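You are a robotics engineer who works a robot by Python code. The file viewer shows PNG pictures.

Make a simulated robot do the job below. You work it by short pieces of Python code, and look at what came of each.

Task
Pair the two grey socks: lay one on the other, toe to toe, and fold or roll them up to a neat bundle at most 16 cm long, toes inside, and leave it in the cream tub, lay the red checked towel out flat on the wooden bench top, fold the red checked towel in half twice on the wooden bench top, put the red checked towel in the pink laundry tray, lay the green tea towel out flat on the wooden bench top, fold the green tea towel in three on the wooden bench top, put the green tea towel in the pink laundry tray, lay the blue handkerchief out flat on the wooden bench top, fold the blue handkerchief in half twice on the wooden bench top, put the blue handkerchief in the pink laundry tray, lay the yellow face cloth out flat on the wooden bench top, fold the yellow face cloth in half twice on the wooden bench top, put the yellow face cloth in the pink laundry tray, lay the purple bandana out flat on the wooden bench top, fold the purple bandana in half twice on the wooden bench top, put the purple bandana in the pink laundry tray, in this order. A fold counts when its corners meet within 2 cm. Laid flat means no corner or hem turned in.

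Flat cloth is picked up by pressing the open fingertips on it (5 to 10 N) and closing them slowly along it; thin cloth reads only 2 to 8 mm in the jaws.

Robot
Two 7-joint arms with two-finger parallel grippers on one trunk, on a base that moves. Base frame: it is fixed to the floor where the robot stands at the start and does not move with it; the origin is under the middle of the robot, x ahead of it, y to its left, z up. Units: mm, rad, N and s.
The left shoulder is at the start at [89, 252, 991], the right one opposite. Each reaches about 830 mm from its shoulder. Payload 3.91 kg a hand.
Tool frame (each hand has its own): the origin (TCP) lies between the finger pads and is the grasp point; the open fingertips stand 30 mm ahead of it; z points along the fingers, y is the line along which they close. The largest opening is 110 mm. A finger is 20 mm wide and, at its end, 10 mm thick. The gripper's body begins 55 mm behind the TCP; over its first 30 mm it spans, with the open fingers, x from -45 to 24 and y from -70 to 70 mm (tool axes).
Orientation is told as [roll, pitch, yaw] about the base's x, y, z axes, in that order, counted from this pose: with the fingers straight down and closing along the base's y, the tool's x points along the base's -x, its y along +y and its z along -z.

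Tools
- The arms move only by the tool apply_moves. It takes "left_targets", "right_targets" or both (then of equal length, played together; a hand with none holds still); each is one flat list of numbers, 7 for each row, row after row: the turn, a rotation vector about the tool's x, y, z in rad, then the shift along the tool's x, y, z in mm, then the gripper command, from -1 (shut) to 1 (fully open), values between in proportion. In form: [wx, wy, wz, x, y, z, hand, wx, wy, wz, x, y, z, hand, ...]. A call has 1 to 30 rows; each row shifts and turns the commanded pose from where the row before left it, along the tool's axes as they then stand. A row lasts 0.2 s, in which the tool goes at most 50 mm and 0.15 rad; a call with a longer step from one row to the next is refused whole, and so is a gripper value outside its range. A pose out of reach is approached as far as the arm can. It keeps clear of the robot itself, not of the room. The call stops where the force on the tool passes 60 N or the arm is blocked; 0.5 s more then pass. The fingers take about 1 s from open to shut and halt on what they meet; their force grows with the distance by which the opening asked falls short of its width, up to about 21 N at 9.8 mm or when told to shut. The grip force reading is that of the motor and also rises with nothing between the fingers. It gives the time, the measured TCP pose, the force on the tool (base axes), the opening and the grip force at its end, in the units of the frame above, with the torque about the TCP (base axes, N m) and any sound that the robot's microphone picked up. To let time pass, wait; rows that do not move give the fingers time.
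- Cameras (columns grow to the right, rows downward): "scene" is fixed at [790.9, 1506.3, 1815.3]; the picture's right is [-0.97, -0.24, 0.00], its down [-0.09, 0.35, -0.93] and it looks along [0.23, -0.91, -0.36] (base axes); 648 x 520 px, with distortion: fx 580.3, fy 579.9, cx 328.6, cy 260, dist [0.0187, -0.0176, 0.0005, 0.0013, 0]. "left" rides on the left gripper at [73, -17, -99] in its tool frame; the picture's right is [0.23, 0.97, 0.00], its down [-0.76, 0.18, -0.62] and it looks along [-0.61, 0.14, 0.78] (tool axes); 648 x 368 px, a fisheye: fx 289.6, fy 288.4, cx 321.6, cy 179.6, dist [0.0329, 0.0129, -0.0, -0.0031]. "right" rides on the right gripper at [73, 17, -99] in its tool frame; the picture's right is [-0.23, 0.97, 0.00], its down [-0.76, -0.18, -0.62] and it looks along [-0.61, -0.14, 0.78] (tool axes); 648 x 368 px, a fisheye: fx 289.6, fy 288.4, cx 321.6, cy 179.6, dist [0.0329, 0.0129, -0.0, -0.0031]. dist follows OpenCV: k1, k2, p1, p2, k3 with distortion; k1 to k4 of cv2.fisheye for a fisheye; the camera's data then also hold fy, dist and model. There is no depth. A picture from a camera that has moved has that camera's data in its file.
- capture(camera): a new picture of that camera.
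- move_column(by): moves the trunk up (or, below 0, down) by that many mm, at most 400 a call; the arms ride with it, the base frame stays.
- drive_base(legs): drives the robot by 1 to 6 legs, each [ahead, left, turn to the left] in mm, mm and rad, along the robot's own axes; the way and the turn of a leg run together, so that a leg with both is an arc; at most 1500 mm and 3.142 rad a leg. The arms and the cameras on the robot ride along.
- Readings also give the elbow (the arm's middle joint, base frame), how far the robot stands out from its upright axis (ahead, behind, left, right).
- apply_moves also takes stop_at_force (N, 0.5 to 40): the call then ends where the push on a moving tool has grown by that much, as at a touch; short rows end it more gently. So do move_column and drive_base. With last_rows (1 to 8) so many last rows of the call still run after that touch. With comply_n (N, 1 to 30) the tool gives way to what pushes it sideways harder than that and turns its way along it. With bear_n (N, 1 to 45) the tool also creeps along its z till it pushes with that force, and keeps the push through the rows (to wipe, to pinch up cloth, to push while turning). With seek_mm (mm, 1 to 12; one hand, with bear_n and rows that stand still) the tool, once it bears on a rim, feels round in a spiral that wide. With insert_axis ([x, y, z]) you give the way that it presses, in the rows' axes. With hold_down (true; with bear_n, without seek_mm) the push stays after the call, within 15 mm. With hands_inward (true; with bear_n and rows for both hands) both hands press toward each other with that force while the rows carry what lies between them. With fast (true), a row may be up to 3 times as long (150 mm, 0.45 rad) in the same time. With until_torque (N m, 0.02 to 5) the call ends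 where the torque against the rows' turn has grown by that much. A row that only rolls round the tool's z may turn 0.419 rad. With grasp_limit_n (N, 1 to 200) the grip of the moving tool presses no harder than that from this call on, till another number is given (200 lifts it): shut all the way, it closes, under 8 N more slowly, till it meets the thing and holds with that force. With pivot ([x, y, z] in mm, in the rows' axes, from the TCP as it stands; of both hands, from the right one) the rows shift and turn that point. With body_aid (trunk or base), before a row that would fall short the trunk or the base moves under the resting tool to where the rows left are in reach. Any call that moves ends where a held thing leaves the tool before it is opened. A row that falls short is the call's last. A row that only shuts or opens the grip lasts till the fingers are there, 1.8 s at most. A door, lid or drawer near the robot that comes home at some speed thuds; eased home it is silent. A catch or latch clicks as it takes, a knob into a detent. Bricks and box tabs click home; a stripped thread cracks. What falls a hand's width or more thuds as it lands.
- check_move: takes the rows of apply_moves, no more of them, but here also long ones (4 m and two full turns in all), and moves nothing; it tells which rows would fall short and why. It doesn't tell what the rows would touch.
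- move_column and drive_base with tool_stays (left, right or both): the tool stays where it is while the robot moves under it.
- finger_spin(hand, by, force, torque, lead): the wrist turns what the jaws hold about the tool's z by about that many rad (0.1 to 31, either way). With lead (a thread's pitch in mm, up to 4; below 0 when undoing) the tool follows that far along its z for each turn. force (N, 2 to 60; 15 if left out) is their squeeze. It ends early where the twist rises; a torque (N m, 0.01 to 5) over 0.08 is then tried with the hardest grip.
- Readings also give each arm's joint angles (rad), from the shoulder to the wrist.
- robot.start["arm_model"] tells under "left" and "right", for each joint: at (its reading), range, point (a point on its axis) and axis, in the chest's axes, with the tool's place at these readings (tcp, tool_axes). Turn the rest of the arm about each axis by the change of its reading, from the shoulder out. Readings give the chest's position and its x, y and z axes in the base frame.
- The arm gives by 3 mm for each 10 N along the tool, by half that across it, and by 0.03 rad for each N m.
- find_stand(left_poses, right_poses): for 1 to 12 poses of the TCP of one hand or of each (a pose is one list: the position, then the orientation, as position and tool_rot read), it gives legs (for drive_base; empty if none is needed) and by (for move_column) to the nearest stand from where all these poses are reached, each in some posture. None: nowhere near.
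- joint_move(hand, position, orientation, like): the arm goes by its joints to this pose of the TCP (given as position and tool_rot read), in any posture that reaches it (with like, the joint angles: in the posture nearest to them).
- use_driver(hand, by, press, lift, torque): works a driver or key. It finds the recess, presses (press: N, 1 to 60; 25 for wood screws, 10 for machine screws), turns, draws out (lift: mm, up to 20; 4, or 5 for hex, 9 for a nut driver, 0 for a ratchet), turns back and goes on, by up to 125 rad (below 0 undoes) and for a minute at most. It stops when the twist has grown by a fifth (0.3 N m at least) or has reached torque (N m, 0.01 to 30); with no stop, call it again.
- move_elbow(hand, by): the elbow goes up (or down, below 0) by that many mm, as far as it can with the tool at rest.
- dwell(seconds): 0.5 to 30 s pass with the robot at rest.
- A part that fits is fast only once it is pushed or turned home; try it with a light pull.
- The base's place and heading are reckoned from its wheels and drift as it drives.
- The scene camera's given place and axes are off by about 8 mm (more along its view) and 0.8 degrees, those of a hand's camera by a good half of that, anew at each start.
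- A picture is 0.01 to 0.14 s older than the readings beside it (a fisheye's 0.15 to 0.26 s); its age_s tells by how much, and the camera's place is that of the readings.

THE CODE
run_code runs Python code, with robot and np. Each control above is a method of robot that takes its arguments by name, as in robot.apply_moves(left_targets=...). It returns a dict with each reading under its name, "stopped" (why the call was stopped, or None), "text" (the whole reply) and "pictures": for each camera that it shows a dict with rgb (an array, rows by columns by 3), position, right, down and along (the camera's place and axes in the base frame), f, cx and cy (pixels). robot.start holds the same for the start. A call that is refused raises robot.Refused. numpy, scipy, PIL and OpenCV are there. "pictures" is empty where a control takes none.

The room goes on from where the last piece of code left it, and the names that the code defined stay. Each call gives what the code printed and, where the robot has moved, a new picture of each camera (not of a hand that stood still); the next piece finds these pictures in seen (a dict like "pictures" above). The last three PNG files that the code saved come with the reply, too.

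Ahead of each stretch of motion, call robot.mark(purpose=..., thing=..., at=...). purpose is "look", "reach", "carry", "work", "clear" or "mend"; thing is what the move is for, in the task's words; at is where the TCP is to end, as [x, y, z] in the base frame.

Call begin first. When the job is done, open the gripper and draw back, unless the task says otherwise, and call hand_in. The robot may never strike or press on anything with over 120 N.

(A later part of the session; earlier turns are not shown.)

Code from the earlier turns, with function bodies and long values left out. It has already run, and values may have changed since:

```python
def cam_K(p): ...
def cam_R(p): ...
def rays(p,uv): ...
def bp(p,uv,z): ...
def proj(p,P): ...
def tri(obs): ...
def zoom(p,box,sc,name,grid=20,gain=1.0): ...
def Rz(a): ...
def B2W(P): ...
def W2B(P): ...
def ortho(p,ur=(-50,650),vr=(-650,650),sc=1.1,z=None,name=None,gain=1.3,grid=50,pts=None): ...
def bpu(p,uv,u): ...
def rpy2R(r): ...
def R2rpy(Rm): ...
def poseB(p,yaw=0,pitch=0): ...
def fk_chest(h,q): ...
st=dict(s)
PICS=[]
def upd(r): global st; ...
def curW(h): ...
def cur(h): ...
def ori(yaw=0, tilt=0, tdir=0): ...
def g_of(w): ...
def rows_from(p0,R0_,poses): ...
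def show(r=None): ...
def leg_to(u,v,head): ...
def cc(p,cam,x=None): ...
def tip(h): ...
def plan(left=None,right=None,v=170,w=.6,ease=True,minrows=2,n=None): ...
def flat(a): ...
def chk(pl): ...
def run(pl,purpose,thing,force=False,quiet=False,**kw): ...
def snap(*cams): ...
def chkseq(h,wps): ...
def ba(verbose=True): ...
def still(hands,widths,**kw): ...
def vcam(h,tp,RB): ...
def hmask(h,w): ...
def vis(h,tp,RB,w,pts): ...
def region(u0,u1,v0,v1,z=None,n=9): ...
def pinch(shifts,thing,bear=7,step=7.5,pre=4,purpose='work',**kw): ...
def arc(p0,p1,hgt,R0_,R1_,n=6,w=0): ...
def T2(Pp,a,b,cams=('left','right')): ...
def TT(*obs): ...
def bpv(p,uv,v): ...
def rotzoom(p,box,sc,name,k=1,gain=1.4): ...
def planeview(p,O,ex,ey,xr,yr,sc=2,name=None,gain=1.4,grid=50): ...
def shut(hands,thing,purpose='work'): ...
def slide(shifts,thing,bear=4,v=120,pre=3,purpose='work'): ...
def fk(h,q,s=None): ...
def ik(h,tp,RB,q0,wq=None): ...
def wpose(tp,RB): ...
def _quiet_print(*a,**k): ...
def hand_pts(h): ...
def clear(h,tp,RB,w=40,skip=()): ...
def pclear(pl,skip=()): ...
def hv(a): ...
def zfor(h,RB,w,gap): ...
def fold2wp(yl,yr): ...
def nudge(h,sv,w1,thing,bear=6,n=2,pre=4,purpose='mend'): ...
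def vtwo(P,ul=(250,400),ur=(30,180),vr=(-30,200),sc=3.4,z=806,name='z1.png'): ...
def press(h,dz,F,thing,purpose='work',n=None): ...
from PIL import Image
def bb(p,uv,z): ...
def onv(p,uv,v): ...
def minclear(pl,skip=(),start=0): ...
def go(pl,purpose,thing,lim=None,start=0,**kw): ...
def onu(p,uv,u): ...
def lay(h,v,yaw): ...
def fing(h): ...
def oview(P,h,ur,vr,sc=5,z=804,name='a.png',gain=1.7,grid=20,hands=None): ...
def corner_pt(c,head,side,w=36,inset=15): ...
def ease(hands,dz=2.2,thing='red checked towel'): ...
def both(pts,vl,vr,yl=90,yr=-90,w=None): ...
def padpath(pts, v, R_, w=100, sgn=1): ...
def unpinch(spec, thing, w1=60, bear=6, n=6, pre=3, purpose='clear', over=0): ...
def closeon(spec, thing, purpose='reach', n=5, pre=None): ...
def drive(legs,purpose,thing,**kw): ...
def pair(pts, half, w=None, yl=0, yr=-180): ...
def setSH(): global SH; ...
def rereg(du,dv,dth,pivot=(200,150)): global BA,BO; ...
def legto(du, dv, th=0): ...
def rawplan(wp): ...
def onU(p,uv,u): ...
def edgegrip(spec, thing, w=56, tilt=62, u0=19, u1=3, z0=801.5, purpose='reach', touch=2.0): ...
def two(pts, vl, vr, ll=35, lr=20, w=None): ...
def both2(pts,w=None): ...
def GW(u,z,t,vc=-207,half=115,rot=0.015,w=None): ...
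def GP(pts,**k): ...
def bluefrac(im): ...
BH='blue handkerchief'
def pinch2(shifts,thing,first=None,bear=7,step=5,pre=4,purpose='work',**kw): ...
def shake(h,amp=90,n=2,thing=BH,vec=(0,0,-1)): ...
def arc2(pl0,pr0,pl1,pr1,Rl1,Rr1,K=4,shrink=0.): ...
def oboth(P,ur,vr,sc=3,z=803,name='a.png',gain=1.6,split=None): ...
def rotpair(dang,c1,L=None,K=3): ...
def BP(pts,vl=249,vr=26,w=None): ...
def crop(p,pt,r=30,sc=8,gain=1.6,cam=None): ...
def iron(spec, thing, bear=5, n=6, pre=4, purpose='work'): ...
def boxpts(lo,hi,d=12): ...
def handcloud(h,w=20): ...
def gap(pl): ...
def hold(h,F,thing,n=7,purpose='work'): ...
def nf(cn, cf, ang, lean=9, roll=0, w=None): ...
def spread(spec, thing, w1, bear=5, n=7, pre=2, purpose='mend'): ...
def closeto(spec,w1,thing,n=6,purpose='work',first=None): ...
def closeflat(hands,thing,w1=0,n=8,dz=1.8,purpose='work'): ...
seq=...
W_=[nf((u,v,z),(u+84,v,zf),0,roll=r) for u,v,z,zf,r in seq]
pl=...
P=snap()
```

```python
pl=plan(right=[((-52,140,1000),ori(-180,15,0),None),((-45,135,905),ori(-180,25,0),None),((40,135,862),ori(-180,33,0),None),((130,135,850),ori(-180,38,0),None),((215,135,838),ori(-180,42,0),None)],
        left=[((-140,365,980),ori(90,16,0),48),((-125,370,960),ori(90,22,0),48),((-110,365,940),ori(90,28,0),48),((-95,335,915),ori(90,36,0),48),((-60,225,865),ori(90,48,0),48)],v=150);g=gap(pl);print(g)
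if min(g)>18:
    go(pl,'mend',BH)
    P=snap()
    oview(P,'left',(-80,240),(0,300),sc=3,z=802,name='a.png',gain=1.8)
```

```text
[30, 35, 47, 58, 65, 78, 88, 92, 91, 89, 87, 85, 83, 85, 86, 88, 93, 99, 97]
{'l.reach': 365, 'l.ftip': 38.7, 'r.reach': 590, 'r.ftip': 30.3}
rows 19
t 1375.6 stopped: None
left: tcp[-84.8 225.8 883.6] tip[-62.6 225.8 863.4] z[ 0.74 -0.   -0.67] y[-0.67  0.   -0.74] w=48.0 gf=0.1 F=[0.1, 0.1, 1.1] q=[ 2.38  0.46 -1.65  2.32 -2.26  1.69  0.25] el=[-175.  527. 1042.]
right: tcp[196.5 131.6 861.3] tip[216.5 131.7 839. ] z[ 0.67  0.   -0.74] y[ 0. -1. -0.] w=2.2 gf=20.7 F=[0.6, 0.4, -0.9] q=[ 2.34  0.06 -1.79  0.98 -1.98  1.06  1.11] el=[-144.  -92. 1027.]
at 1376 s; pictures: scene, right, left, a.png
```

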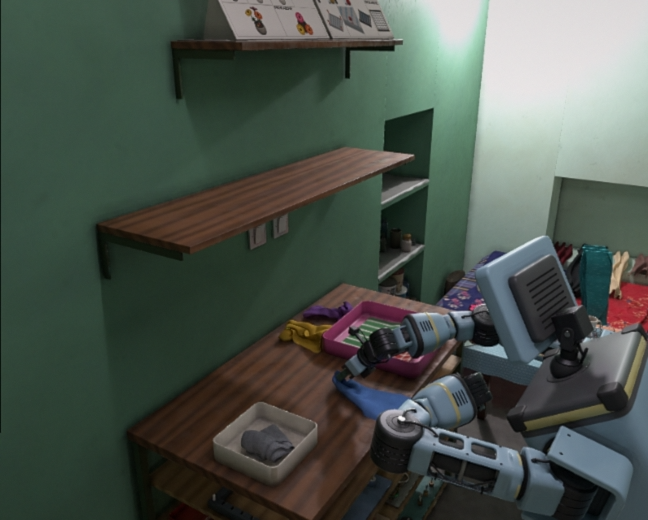

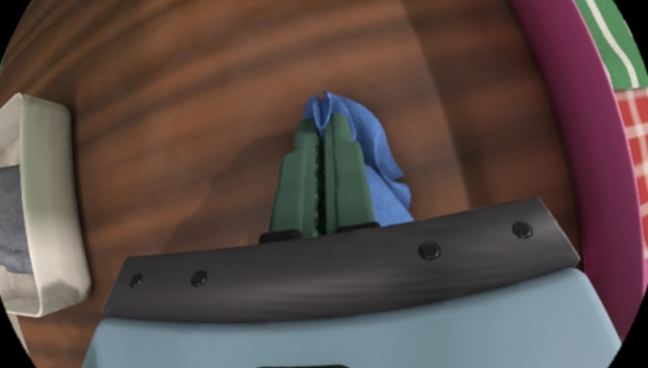

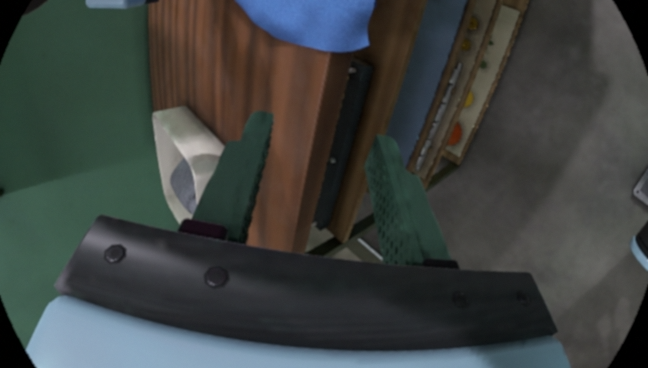

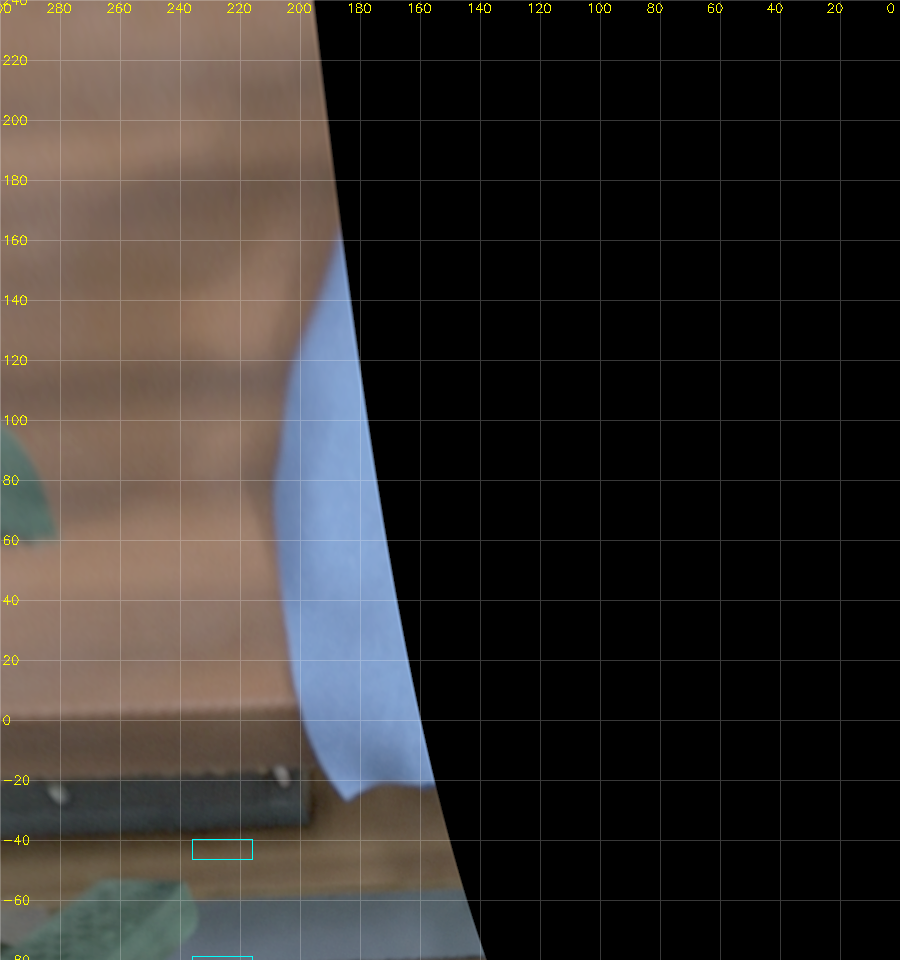

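```python
pl=plan(left=[((-58,172,835),ori(90,55,0),48)],v=130);g=gap(pl);print(g)
go(pl,'mend',BH,lim=dict(ftip=-40))
P=snap()
oview(P,'left',(-80,240),(0,300),sc=3,z=802,name='a.png',gain=1.8)
zoom(P['scene'],(320,350,440,440),8,'c.png',gain=1.5)
```

```text
[103, 105, 109, 111]
{'l.reach': 332, 'l.ftip': 6.1}
rows 4
t 1376.8 stopped: None
left: tcp[-81.2 171.5 852.5] tip[-56.5 171.5 835.4] z[ 0.82  0.   -0.57] y[-0.57 -0.   -0.82] w=48.0 gf=0.2 F=[-0.2, 0.5, 0.6] q=[ 2.36  0.24 -1.82  2.22 -2.45  1.72  0.43] el=[-154.  458. 1038.]
right: tcp[196.4 131.5 861.1] tip[216.5 131.5 838.8] z[ 0.67  0.   -0.74] y[ 0. -1. -0.] w=2.2 gf=20.7 F=[-0.2, -0.8, 0.2] q=[ 2.33  0.06 -1.8   0.98 -1.99  1.05  1.11] el=[-144.  -88. 1027.]
at 1377 s; pictures: scene, left, a.png, c.png
```

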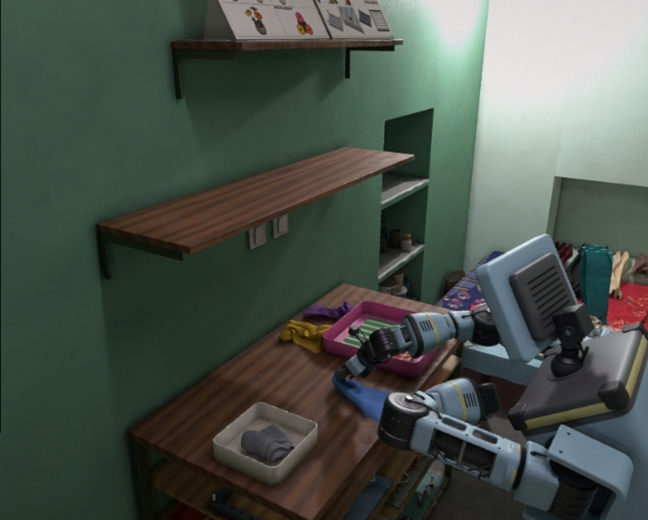

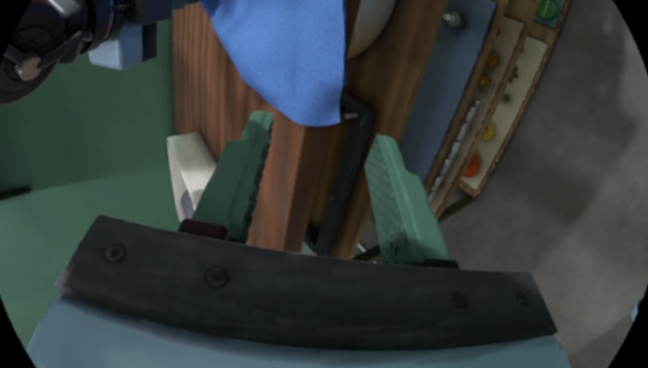

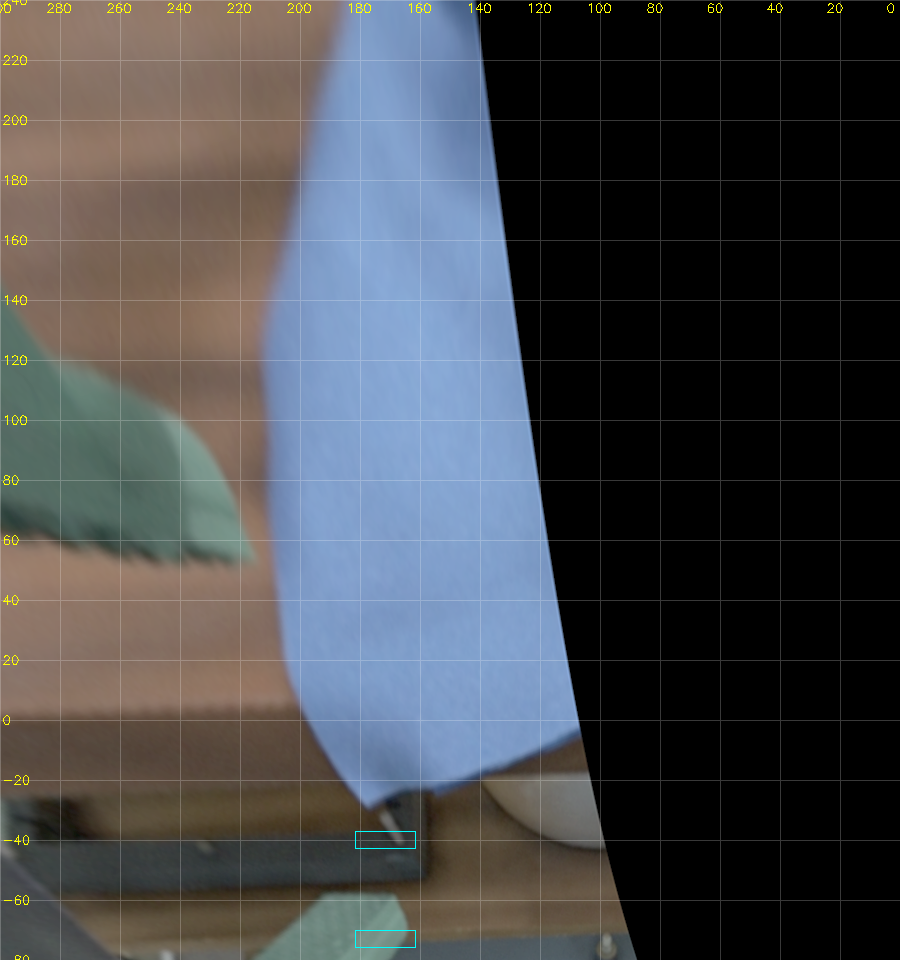

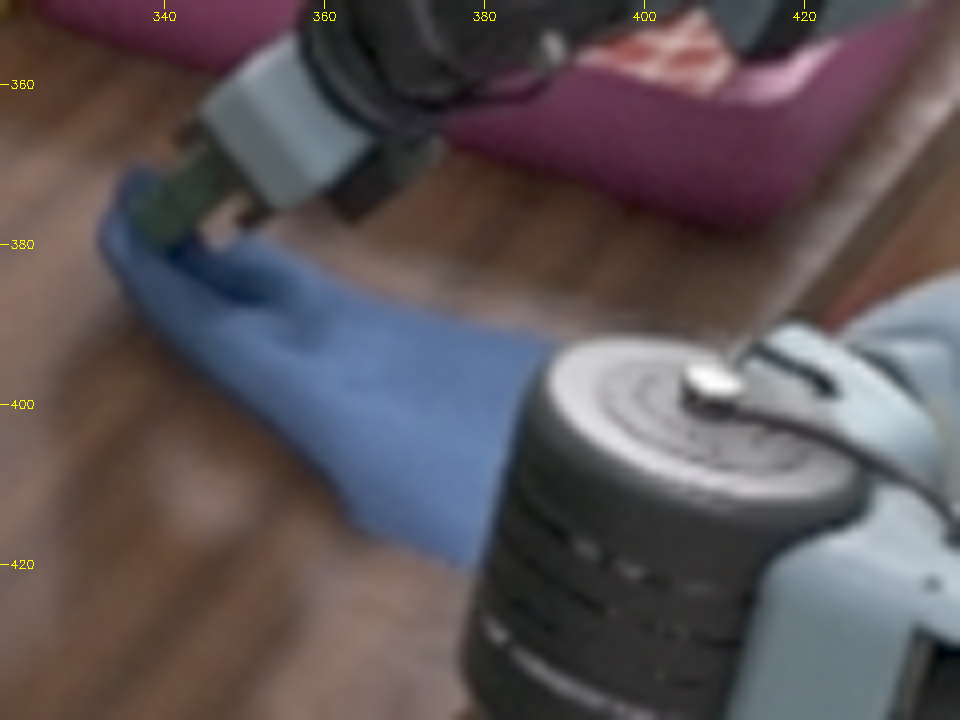

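```python
X,e=TT((PICS[-2][0]['left'],'left',(369,45)),(P['left'],'left',(340,122)));print(X,e)
vv=X[1]-4
pl=plan(left=[((-42,vv,806),ori(90,62,0),48),((-2,vv,797),ori(90,63,0),48)],v=100)
go(pl,'reach',BH,lim=dict(ftip=-40))
P=snap()
zoom(P['left'],(220,40,440,230),5,'a.png',gain=1.5)
```

```text
[-16. 188. 788.] [0.6, 0.6]
{'l.reach': 365, 'l.ftip': -34.3}
rows 6
t 1378.5 stopped: None
left: tcp[-27.6 184.2 810.6] tip[ -0.9 184.3 796.9] z[ 0.89  0.   -0.46] y[-0.46 -0.   -0.89] w=48.0 gf=0.1 F=[-1.0, -0.2, -0.2] q=[ 2.37  0.24 -2.02  2.1  -2.68  1.59  0.51] el=[-153.  458. 1027.]
right: tcp[196.8 132.  861.1] tip[216.9 132.1 838.8] z[ 0.67  0.   -0.74] y[ 0. -1. -0.] w=2.2 gf=20.8 F=[0.0, -0.3, 0.1] q=[ 2.34  0.06 -1.79  0.98 -1.98  1.06  1.11] el=[-145.  -87. 1026.]
at 1378 s; pictures: scene, left, a.png
```

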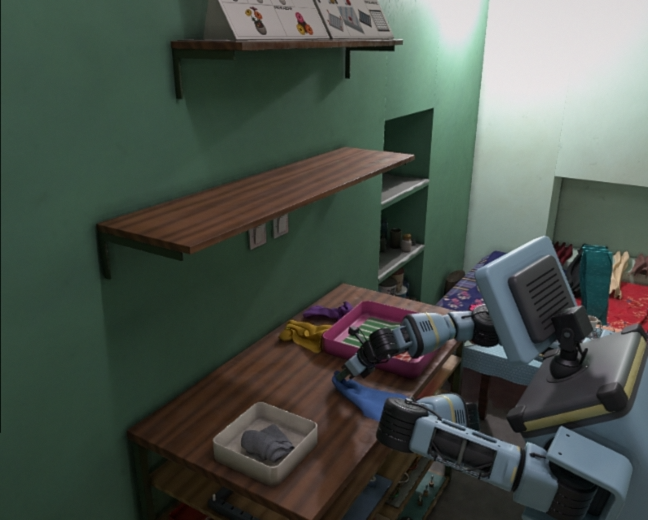

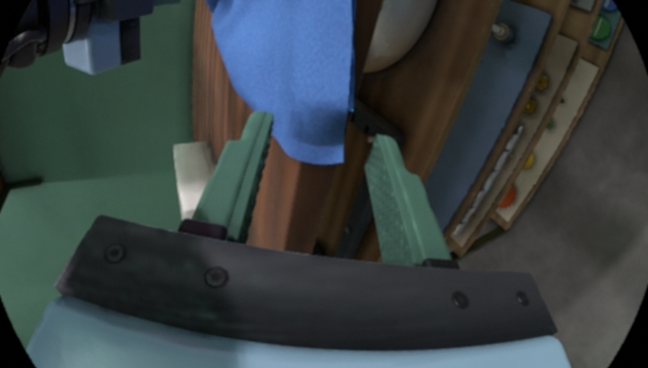

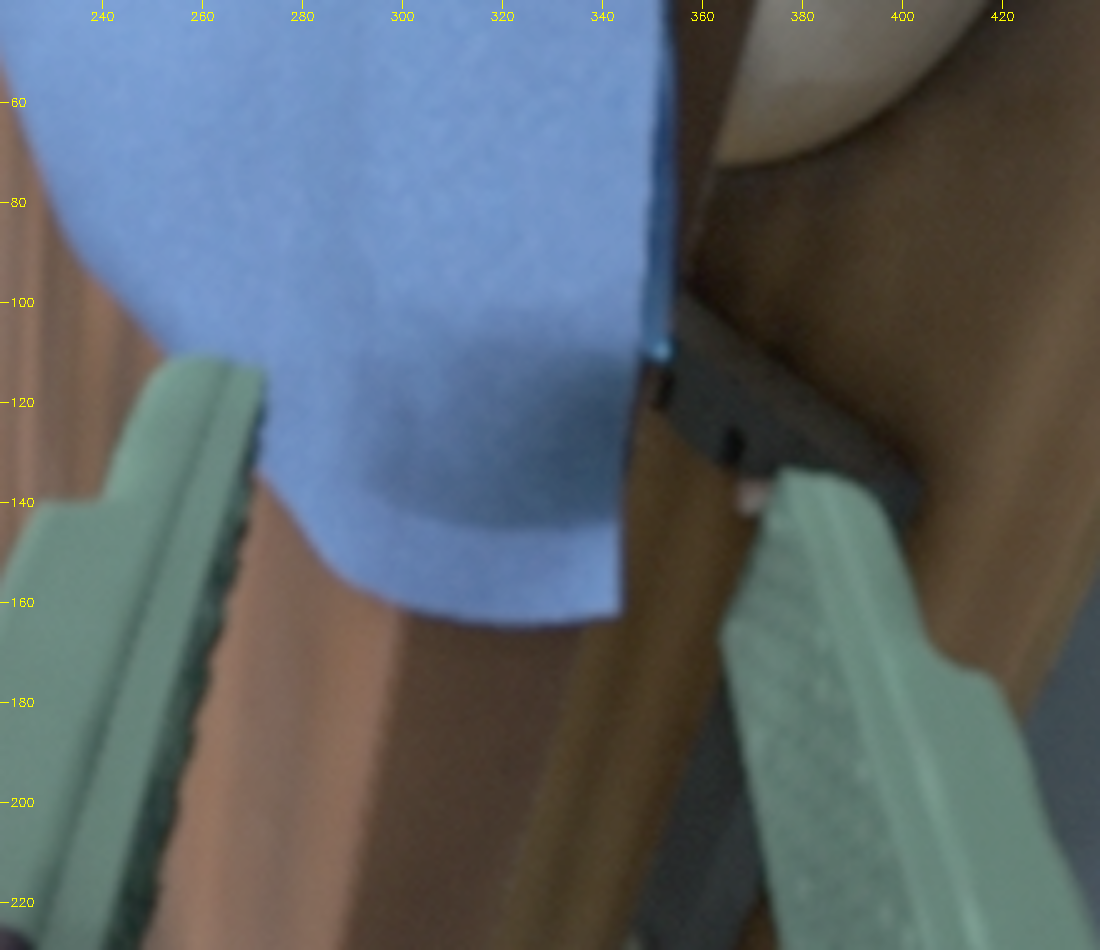

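```python
print(TT((PICS[-2][0]['left'],'left',(346,84)),(P['left'],'left',(352,111))))
closeon({'left':(3,0,3)},BH,n=4,pre={'left':(0,4,0)})
pl=plan(left=[((2,196,815),ori(90,60,0),0),((8,232,826),ori(85,58,-6),0),((28,268,830),ori(78,55,-14),0)],v=100)
if st['left_width']>.8: go(pl,'mend',BH,lim=dict(ftip=-40))
P=snap()
zoom(P['scene'],(320,350,440,440),8,'c.png',gain=1.5)
```

```text
(array([-32., 149., 810.]), [0.9, 0.9])
t 1380.1 stopped: None
left: tcp[-24.5 186.7 815.8] tip[  2.4 186.6 802.5] z[ 0.9  -0.   -0.44] y[-0.44 -0.   -0.9 ] w=2.3 gf=20.9 F=[0.6, -0.7, 6.2] q=[ 2.38  0.26 -2.02  2.11 -2.69  1.58  0.5 ] el=[-155.  464. 1034.]
right: tcp[196.7 131.8 861.2] tip[216.7 131.8 838.9] z[ 0.67  0.   -0.74] y[ 0. -1. -0.] w=2.2 gf=21.2 F=[0.5, 1.2, 0.3] q=[ 2.34  0.06 -1.79  0.98 -1.98  1.06  1.11] el=[-145.  -87. 1026.]
{'l.reach': 363, 'l.ftip': -2.7}
rows 7
t 1382.0 stopped: None
left: tcp[  4.5 275.8 843.1] tip[ 28.1 270.1 825.5] z[ 0.79 -0.19 -0.59] y[-0.58  0.1  -0.81] w=2.0 gf=21.0 F=[0.2, -0.7, 0.2] q=[ 2.51  0.67 -2.04  2.18 -2.57  1.06  0.13] el=[-217.  593. 1062.]
right: tcp[196.9 131.8 861.2] tip[216.9 131.9 838.9] z[ 0.67  0.   -0.74] y[ 0. -1. -0.] w=2.2 gf=20.8 F=[-0.2, 0.3, 0.0] q=[ 2.33  0.06 -1.8   0.97 -1.99  1.06  1.11] el=[-142.  -87. 1026.]
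at 1382 s; pictures: scene, left, c.png
```

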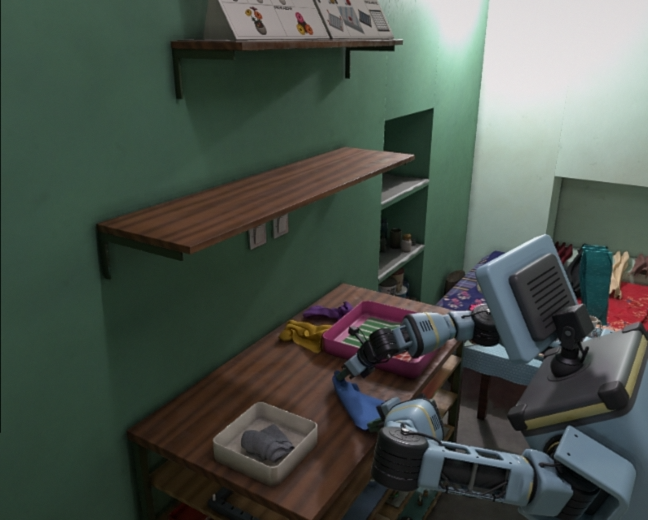

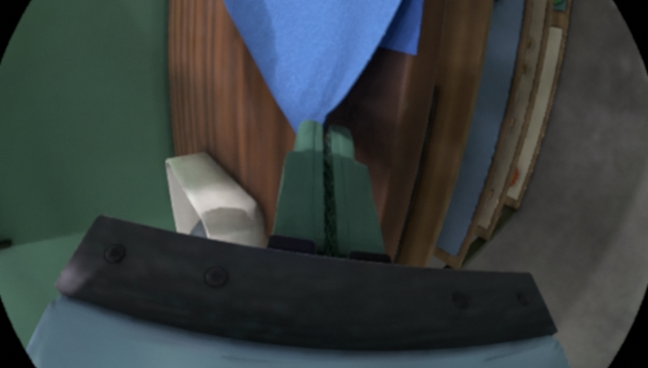

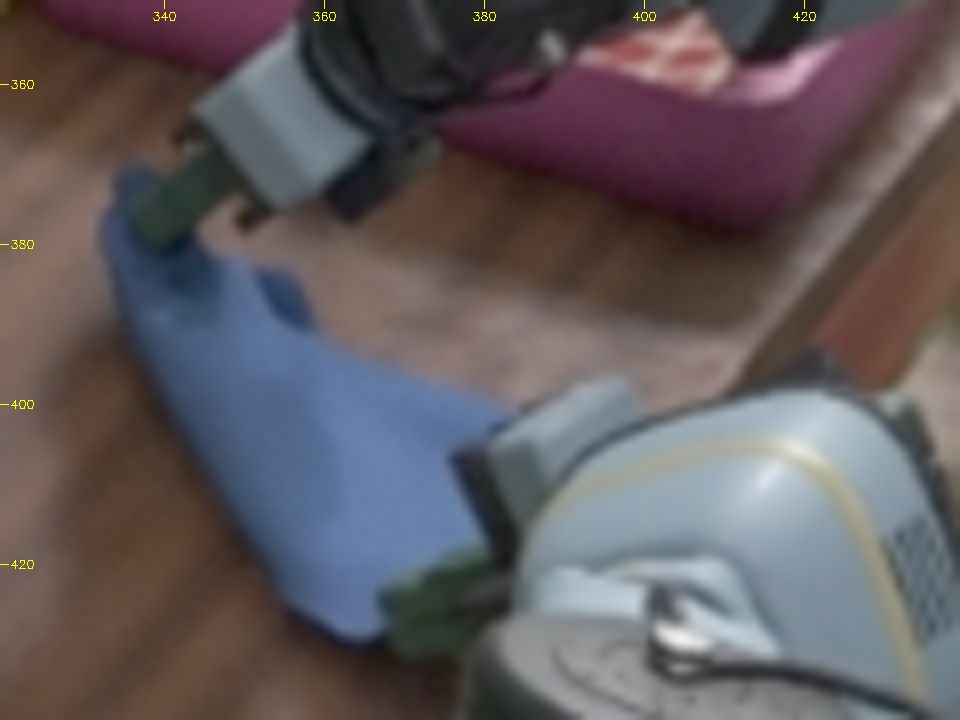

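```python
l_=cc(P['left'],'left');print([bb(l_,(416,53),z) for z in(802,792,785)],bb(l_,(380,47),802),bb(l_,(424,0),795))
for yaw in(-270,-255,-240):
  for td in(0,15,-15):
    R_=ori(yaw+td,62,td)
    pl=plan(right=[((215,125,875),ori(-185,40,0),26),((90,100,900),ori(-215,45,0),40),((-45,170,840),R_,48),((-2,195,797),R_,48)],v=170)
    print(yaw,td,min(gap(pl)),chk(pl)[:110])
```

```text
[array([  1., 220., 802.]), array([  8., 220., 792.]), array([ 12., 220., 785.])] [ 22. 220. 802.] [  6. 194. 795.]
-270 0 1 right hand would fall short: row 15, 16, 17 (row 15: joint 5, 6, 7 at its end (1 is at the shoulder); short by
-270 15 3 right hand would fall short: row 15, 16 (row 15: joint 5, 7 at its end (1 is at the shoulder); short by 27.0 m
-270 -15 1 right hand would fall short: row 14, 15, 16 (row 14: joint 6, 7 at its end (1 is at the shoulder); short by 19
-255 0 1 every row is in reach
-255 15 2 every row is in reach
-255 -15 1 right hand would fall short: row 13, 14 (row 13: joint 6, 7 at its end (1 is at the shoulder); short by 17.0 m
-240 0 1 every row is in reach
-240 15 1 every row is in reach
-240 -15 1 right hand would fall short: row 12 (row 12: joint 6, 7 at its end (1 is at the shoulder); short by 15.0 mm an
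at 1382 s; pictures: scene
```

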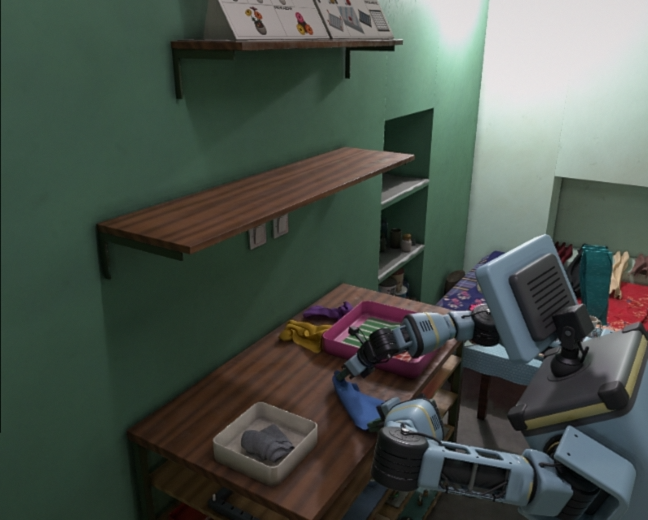

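```python
RLn=ori(76,52,-14);RRn=ori(-190,42,-8)
def LR(s,z,w=None):
    d=np.array([.28,.96])*s
    return (np.r_[np.array([-30,300])+d,z],RLn,w),(np.r_[np.array([198,234])+d,z],RRn,w)
W_=[(((15,255,900),RLn,None),((210,135,915),RRn,None)),LR(-150,1040),LR(-235,1050),LR(-225,1020),LR(-170,955),LR(-85,880),LR(-25,842),LR(0,832)]
pl=plan(left=[x[0] for x in W_],right=[x[1] for x in W_],v=190);g=gap(pl);print(g,chk(pl),minclear(pl))
print(np.round(np.linalg.norm(pl['path']['left'][0]-pl['path']['right'][0],axis=1)))
```

```text
[88, 85, 83, 82, 79, 77, 76, 75, 75, 75, 75, 75, 75, 75, 75, 75, 75, 75, 75, 75] right hand would fall short: row 19, 20 (row 19: the arm would meet the robot's body; short by 18.0 mm and 0.0 rad; no clear posture reaches the last pose from here; it does with the base 71.0 mm ahead and 71.0 to the left; it does with the tool turned by [0.349, -0.157, 0.349] rad about the base axes; with body_aid the robot looks for a place from which the rows are in reach) {('left', 'reach'): 403, ('left', 'ftip'): 23.1, ('right', 'reach'): 634, ('right', 'ftip'): 24.1, ('right', 'tub'): 33}
[234. 232. 229. 229. 231. 234. 237. 237. 237. 237. 237. 237. 237. 237. 237. 237. 237. 237. 237. 237.]
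at 1382 s; pictures: scene
```

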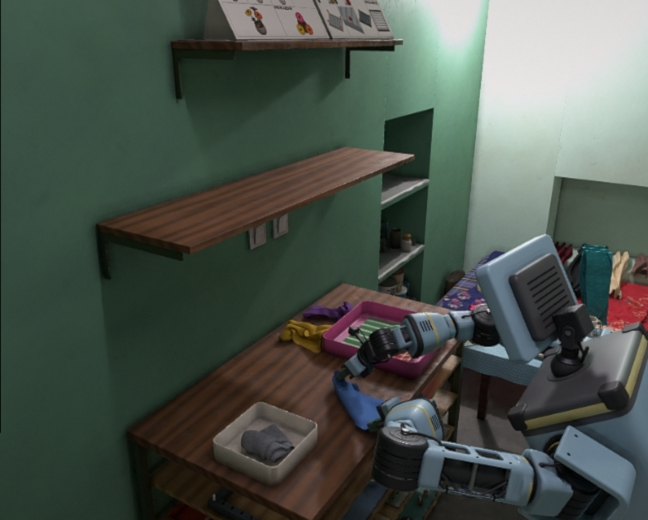

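```python
def LR(s,z,w=None):
    d=np.array([.28,.96])*s
    return (np.r_[np.array([-34,268])+d,z],RLn,w),(np.r_[np.array([194,202])+d,z],RRn,w)
W_=[(((15,245,900),RLn,None),((210,125,915),RRn,None)),LR(-130,1040),LR(-215,1055)]
pl=plan(left=[x[0] for x in W_],right=[x[1] for x in W_],v=190);g=gap(pl);print(g)
go(pl,'mend',BH)
P=snap()
zoom(P['scene'],(320,250,480,420),6,'c.png',gain=1.5)
```

```text
[88, 85, 83, 81, 79, 77, 76, 75, 75, 75, 75]
{'l.reach': 418, 'l.ftip': 26.6, 'r.reach': 597, 'r.ftip': 42.1}
rows 11
t 1384.7 stopped: None
left: tcp[-120.3   68.1 1075.2] tip[ -97.3   62.3 1056.9] z[ 0.77 -0.19 -0.61] y[-0.59  0.15 -0.79] w=2.0 gf=20.9 F=[1.0, -0.6, 0.0] q=[ 2.73  0.09 -1.37  1.92 -1.91  1.64  0.01] el=[-195.  405. 1162.]
right: tcp[ 111.3    3.9 1075.5] tip[ 131.2    0.9 1053.3] z[ 0.66 -0.1  -0.74] y[-0.17 -0.99 -0.02] w=2.2 gf=21.3 F=[0.1, -0.4, -0.4] q=[ 2.7   0.44 -1.64  1.41 -1.81  1.46  1.14] el=[-197. -215. 1140.]
at 1385 s; pictures: scene, right, left, c.png
```

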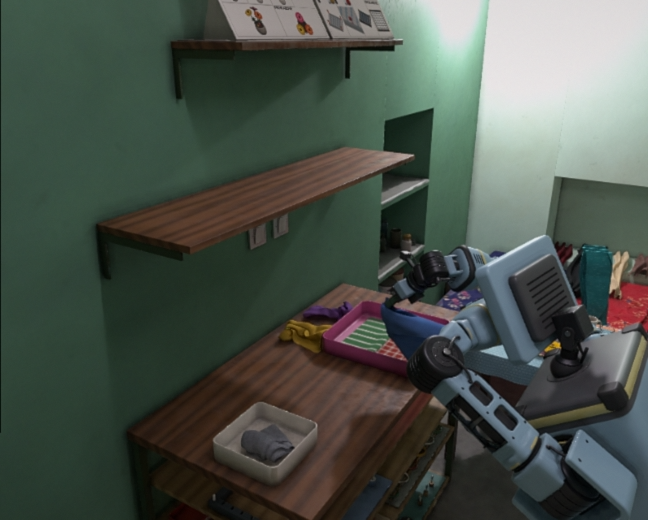

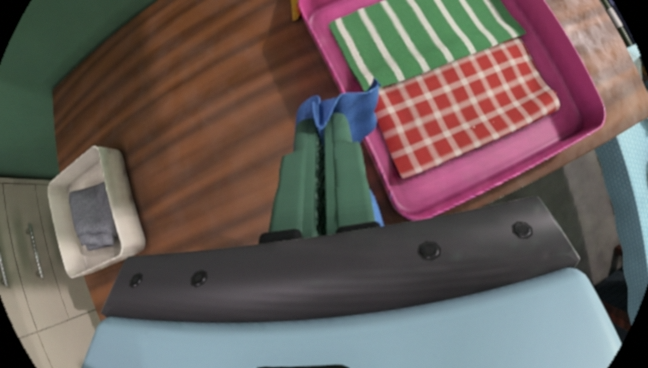

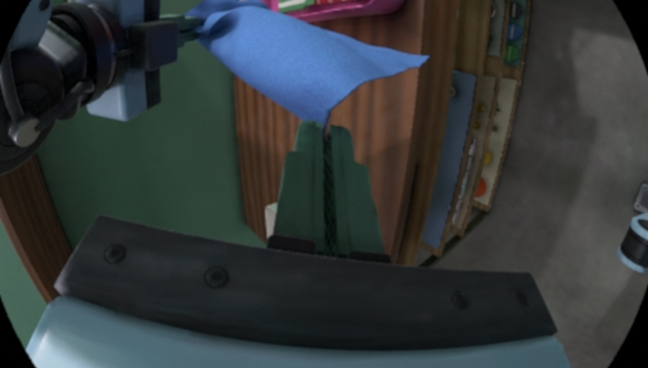

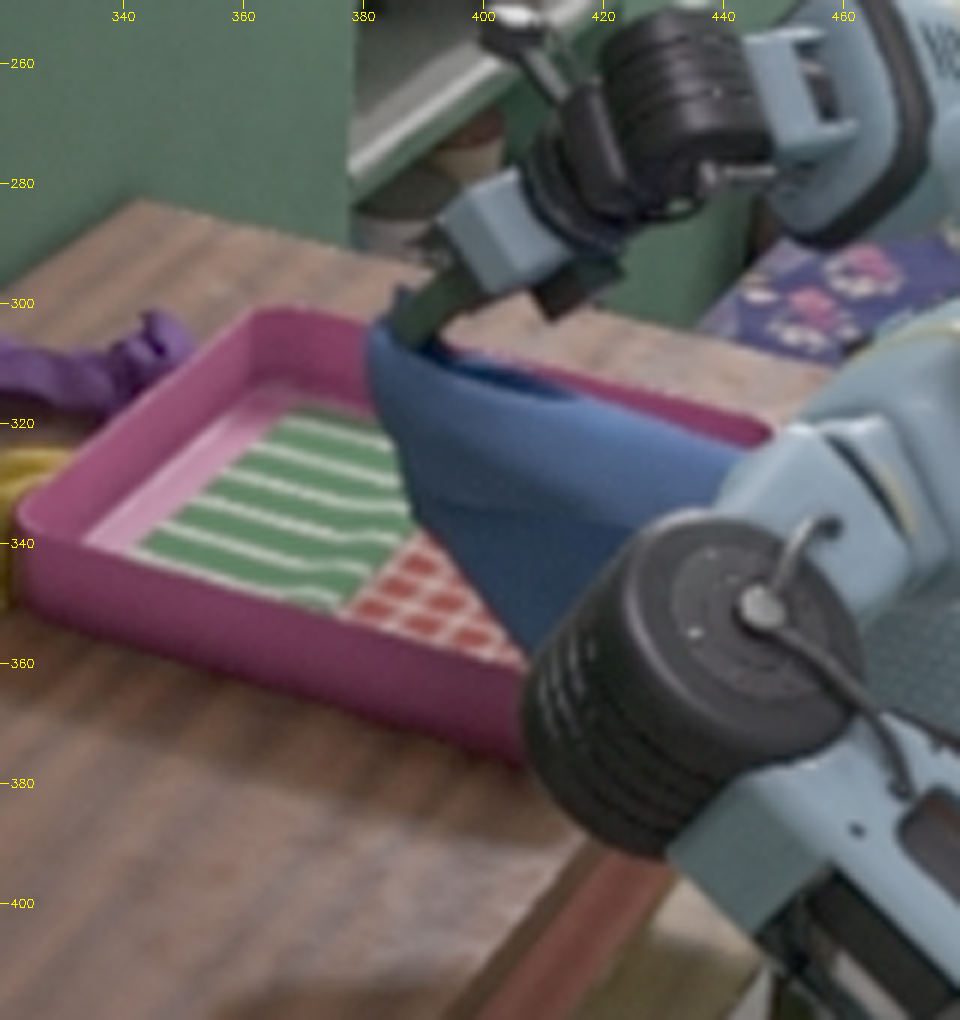

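```python
print([bb(cc(P['left'],'left'),(428,57),z) for z in(840,828,815)])
W_=[LR(-212,1030),LR(-170,975),LR(-90,895),LR(-28,845),LR(0,832)]
pl=plan(left=[x[0] for x in W_],right=[x[1] for x in W_],v=200);print(chk(pl))
go(pl,'mend',BH)
P=snap()
zoom(P['scene'],(300,330,460,440),6,'c.png',gain=1.5)
```

```text
[array([-21.,  18., 840.]), array([-14.,  18., 828.]), array([ -7.,  19., 815.])]
every row is in reach
{'l.reach': 411, 'l.ftip': 23.1, 'r.reach': 613, 'r.ftip': 24.1}
rows 10
t 1390.3 stopped: None
left: tcp[-56.1 274.9 852. ] tip[-33.2 269.1 833.5] z[ 0.76 -0.19 -0.62] y[-0.6   0.14 -0.79] w=2.0 gf=20.9 F=[0.2, 1.4, 0.1] q=[ 2.38  0.76 -1.83  2.38 -2.51  1.28  0.02] el=[-223.  609. 1028.]
right: tcp[174.6 200.8 857.4] tip[194.6 198.1 835.2] z[ 0.66 -0.09 -0.74] y[-0.16 -0.99 -0.03] w=2.2 gf=20.9 F=[-0.1, -0.3, 0.2] q=[ 2.31 -0.17 -1.76  0.79 -2.05  1.2   1.29] el=[-154.  -14. 1018.]
at 1390 s; pictures: scene, right, left, c.png
```

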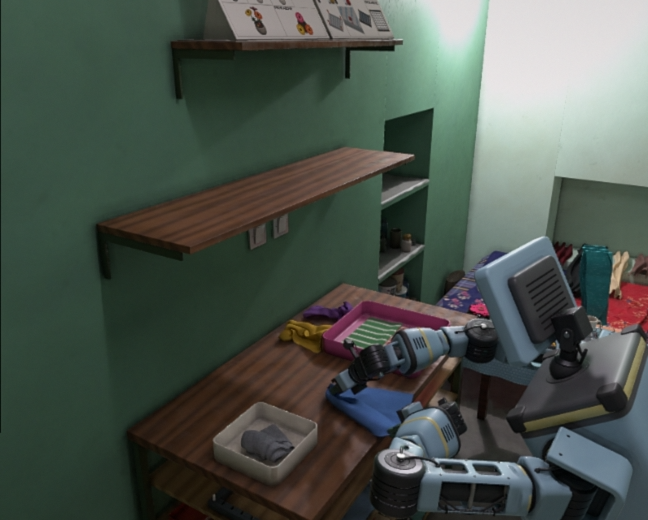

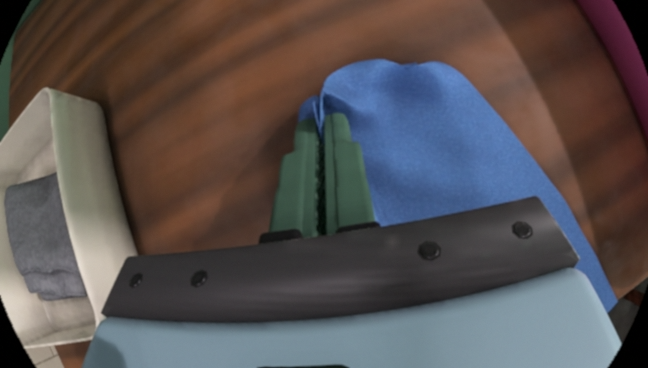

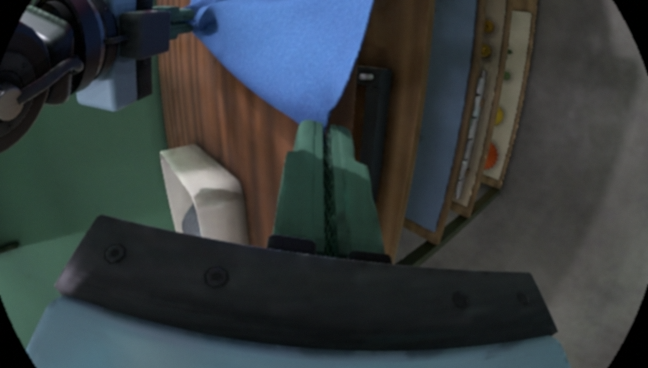

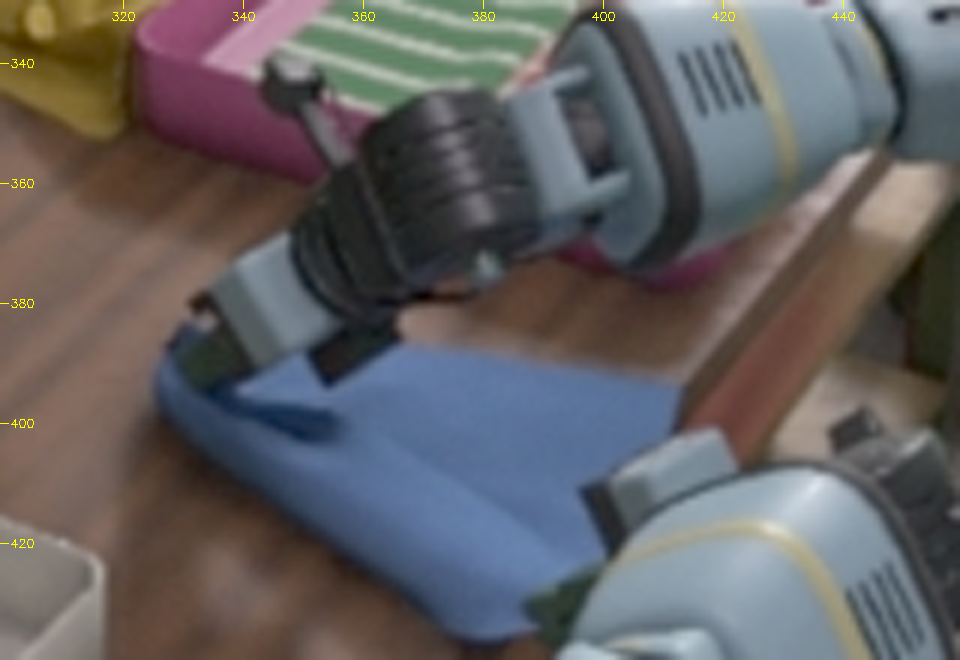

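```python
print(bb(cc(P['right'],'right'),(612,300),802),bb(cc(P['right'],'right'),(480,100),802))
pl=plan(right=[((194,198,836),None,26),((180,185,880),ori(-180,40,-8),32),((90,80,920),ori(-130,42,0),44),((-20,35,890),ori(-95,50,0),48),((-52,40,838),ori(-90,56,0),48)],v=190,w=.8);g=gap(pl);print(g)
if min(g)>15:
    go(pl,'reach',BH,lim=dict(ftip=-40))
    P=snap()
    oview(P,'right',(-80,240),(-100,200),sc=3,z=802,name='a.png',gain=1.8)
```

```text
[ 17.  40. 802.] [187. 101. 802.]
[76, 76, 90, 108, 99, 95, 99, 95, 103, 98, 87, 87, 61, 57, 60, 57, 55]
{'r.reach': 611, 'r.ftip': 8.8}
rows 17
t 1394.5 stopped: None
left: tcp[-56.  274.5 852. ] tip[-33.1 268.7 833.5] z[ 0.76 -0.19 -0.62] y[-0.6   0.14 -0.79] w=2.0 gf=20.8 F=[-0.5, 0.1, -0.5] q=[ 2.37  0.76 -1.84  2.38 -2.52  1.28  0.02] el=[-222.  612. 1028.]
right: tcp[-76.1  42.3 854.5] tip[-51.3  42.5 837.7] z[ 0.83  0.01 -0.56] y[0.56 0.   0.83] w=47.9 gf=0.0 F=[-0.9, -0.5, 1.1] q=[ 2.54  0.52 -2.02  2.43 -2.5   1.56  0.48] el=[-185. -241. 1082.]
at 1395 s; pictures: scene, right, a.png
```

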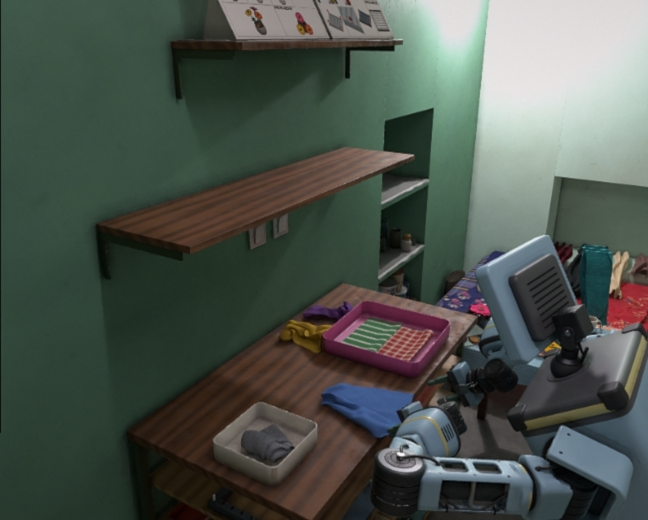

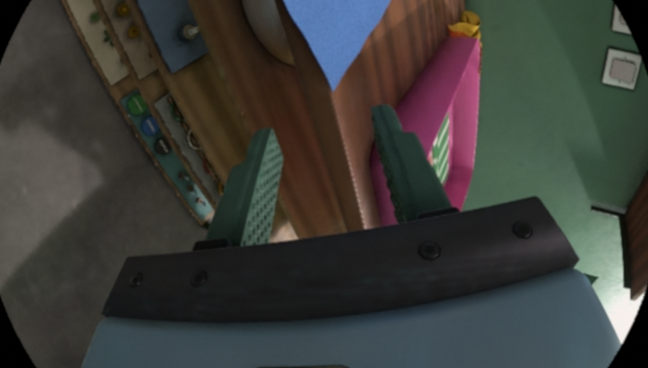

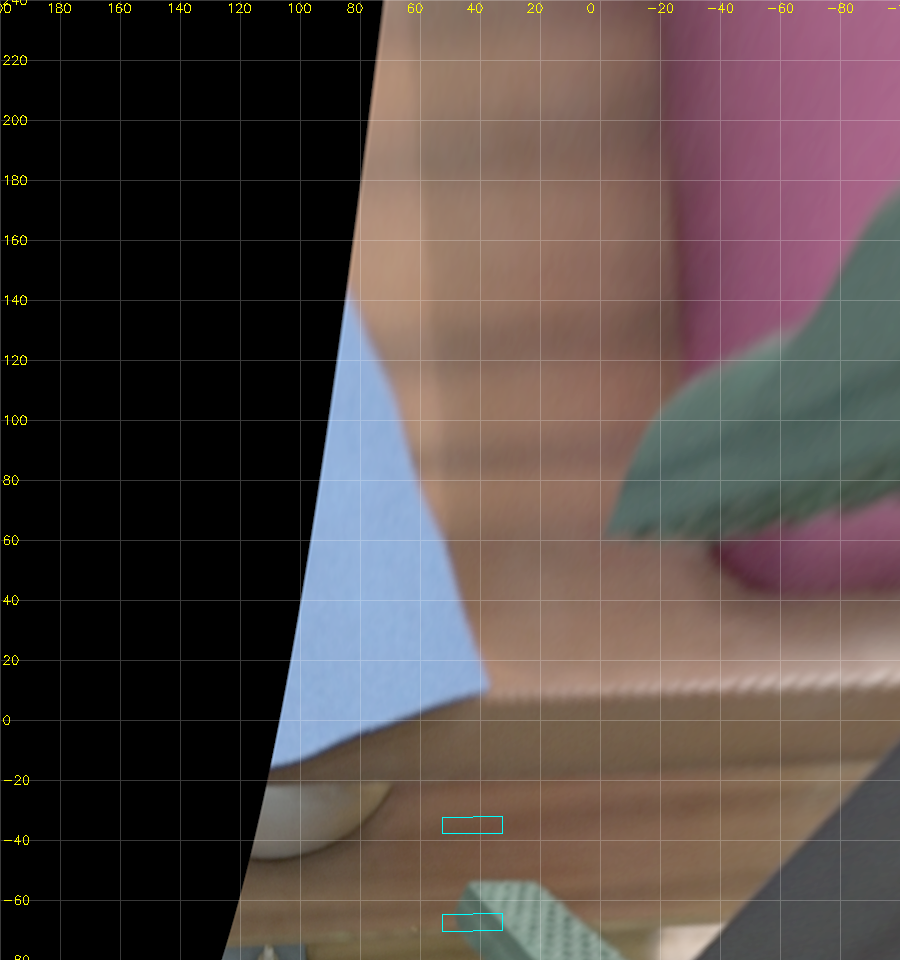

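```python
edgegrip({'right':(52,-90,8)},BH,w=54,tilt=62,u0=26,u1=3)
P=snap()
zoom(P['right'],(220,20,440,210),5,'a.png',gain=1.5)
```

```text
{'r.reach': 347, 'r.ftip': -51.0}
t 1397.4 stopped: stopped in row 3 (right hand): the force on the tool changed by as much as was asked; the commanded pose now lies on the row's line, as far along as the tool got
left: tcp[-56.  274.6 851.9] tip[-33.1 268.8 833.4] z[ 0.76 -0.19 -0.62] y[-0.6   0.14 -0.79] w=2.0 gf=20.8 F=[1.5, -0.1, 0.1] q=[ 2.39  0.76 -1.82  2.38 -2.5   1.28  0.02] el=[-228.  616. 1024.]
right: tcp[-11.5  50.7 791.2] tip[ 14.9  50.6 777.1] z[ 0.88 -0.   -0.47] y[ 0.47 -0.    0.88] w=54.1 gf=0.5 F=[-0.2, -0.5, 0.7] q=[ 2.42  0.44 -2.15  2.19 -2.77  1.48  0.52] el=[-162. -219. 1032.]
t 1399.7 stopped: None
left: tcp[-55.9 274.7 851.9] tip[-33.  268.8 833.4] z[ 0.76 -0.19 -0.62] y[-0.6   0.14 -0.79] w=2.0 gf=21.1 F=[0.2, 0.5, 0.5] q=[ 2.39  0.76 -1.82  2.38 -2.5   1.28  0.02] el=[-228.  616. 1024.]
right: tcp[-21.   51.7 814.7] tip[  5.6  51.5 800.8] z[ 0.89 -0.01 -0.46] y[ 0.46 -0.    0.89] w=1.8 gf=19.9 F=[0.2, -0.2, 0.6] q=[ 2.46  0.45 -2.11  2.24 -2.71  1.51  0.51] el=[-167. -221. 1048.]
at 1400 s; pictures: scene, right, a.png
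```

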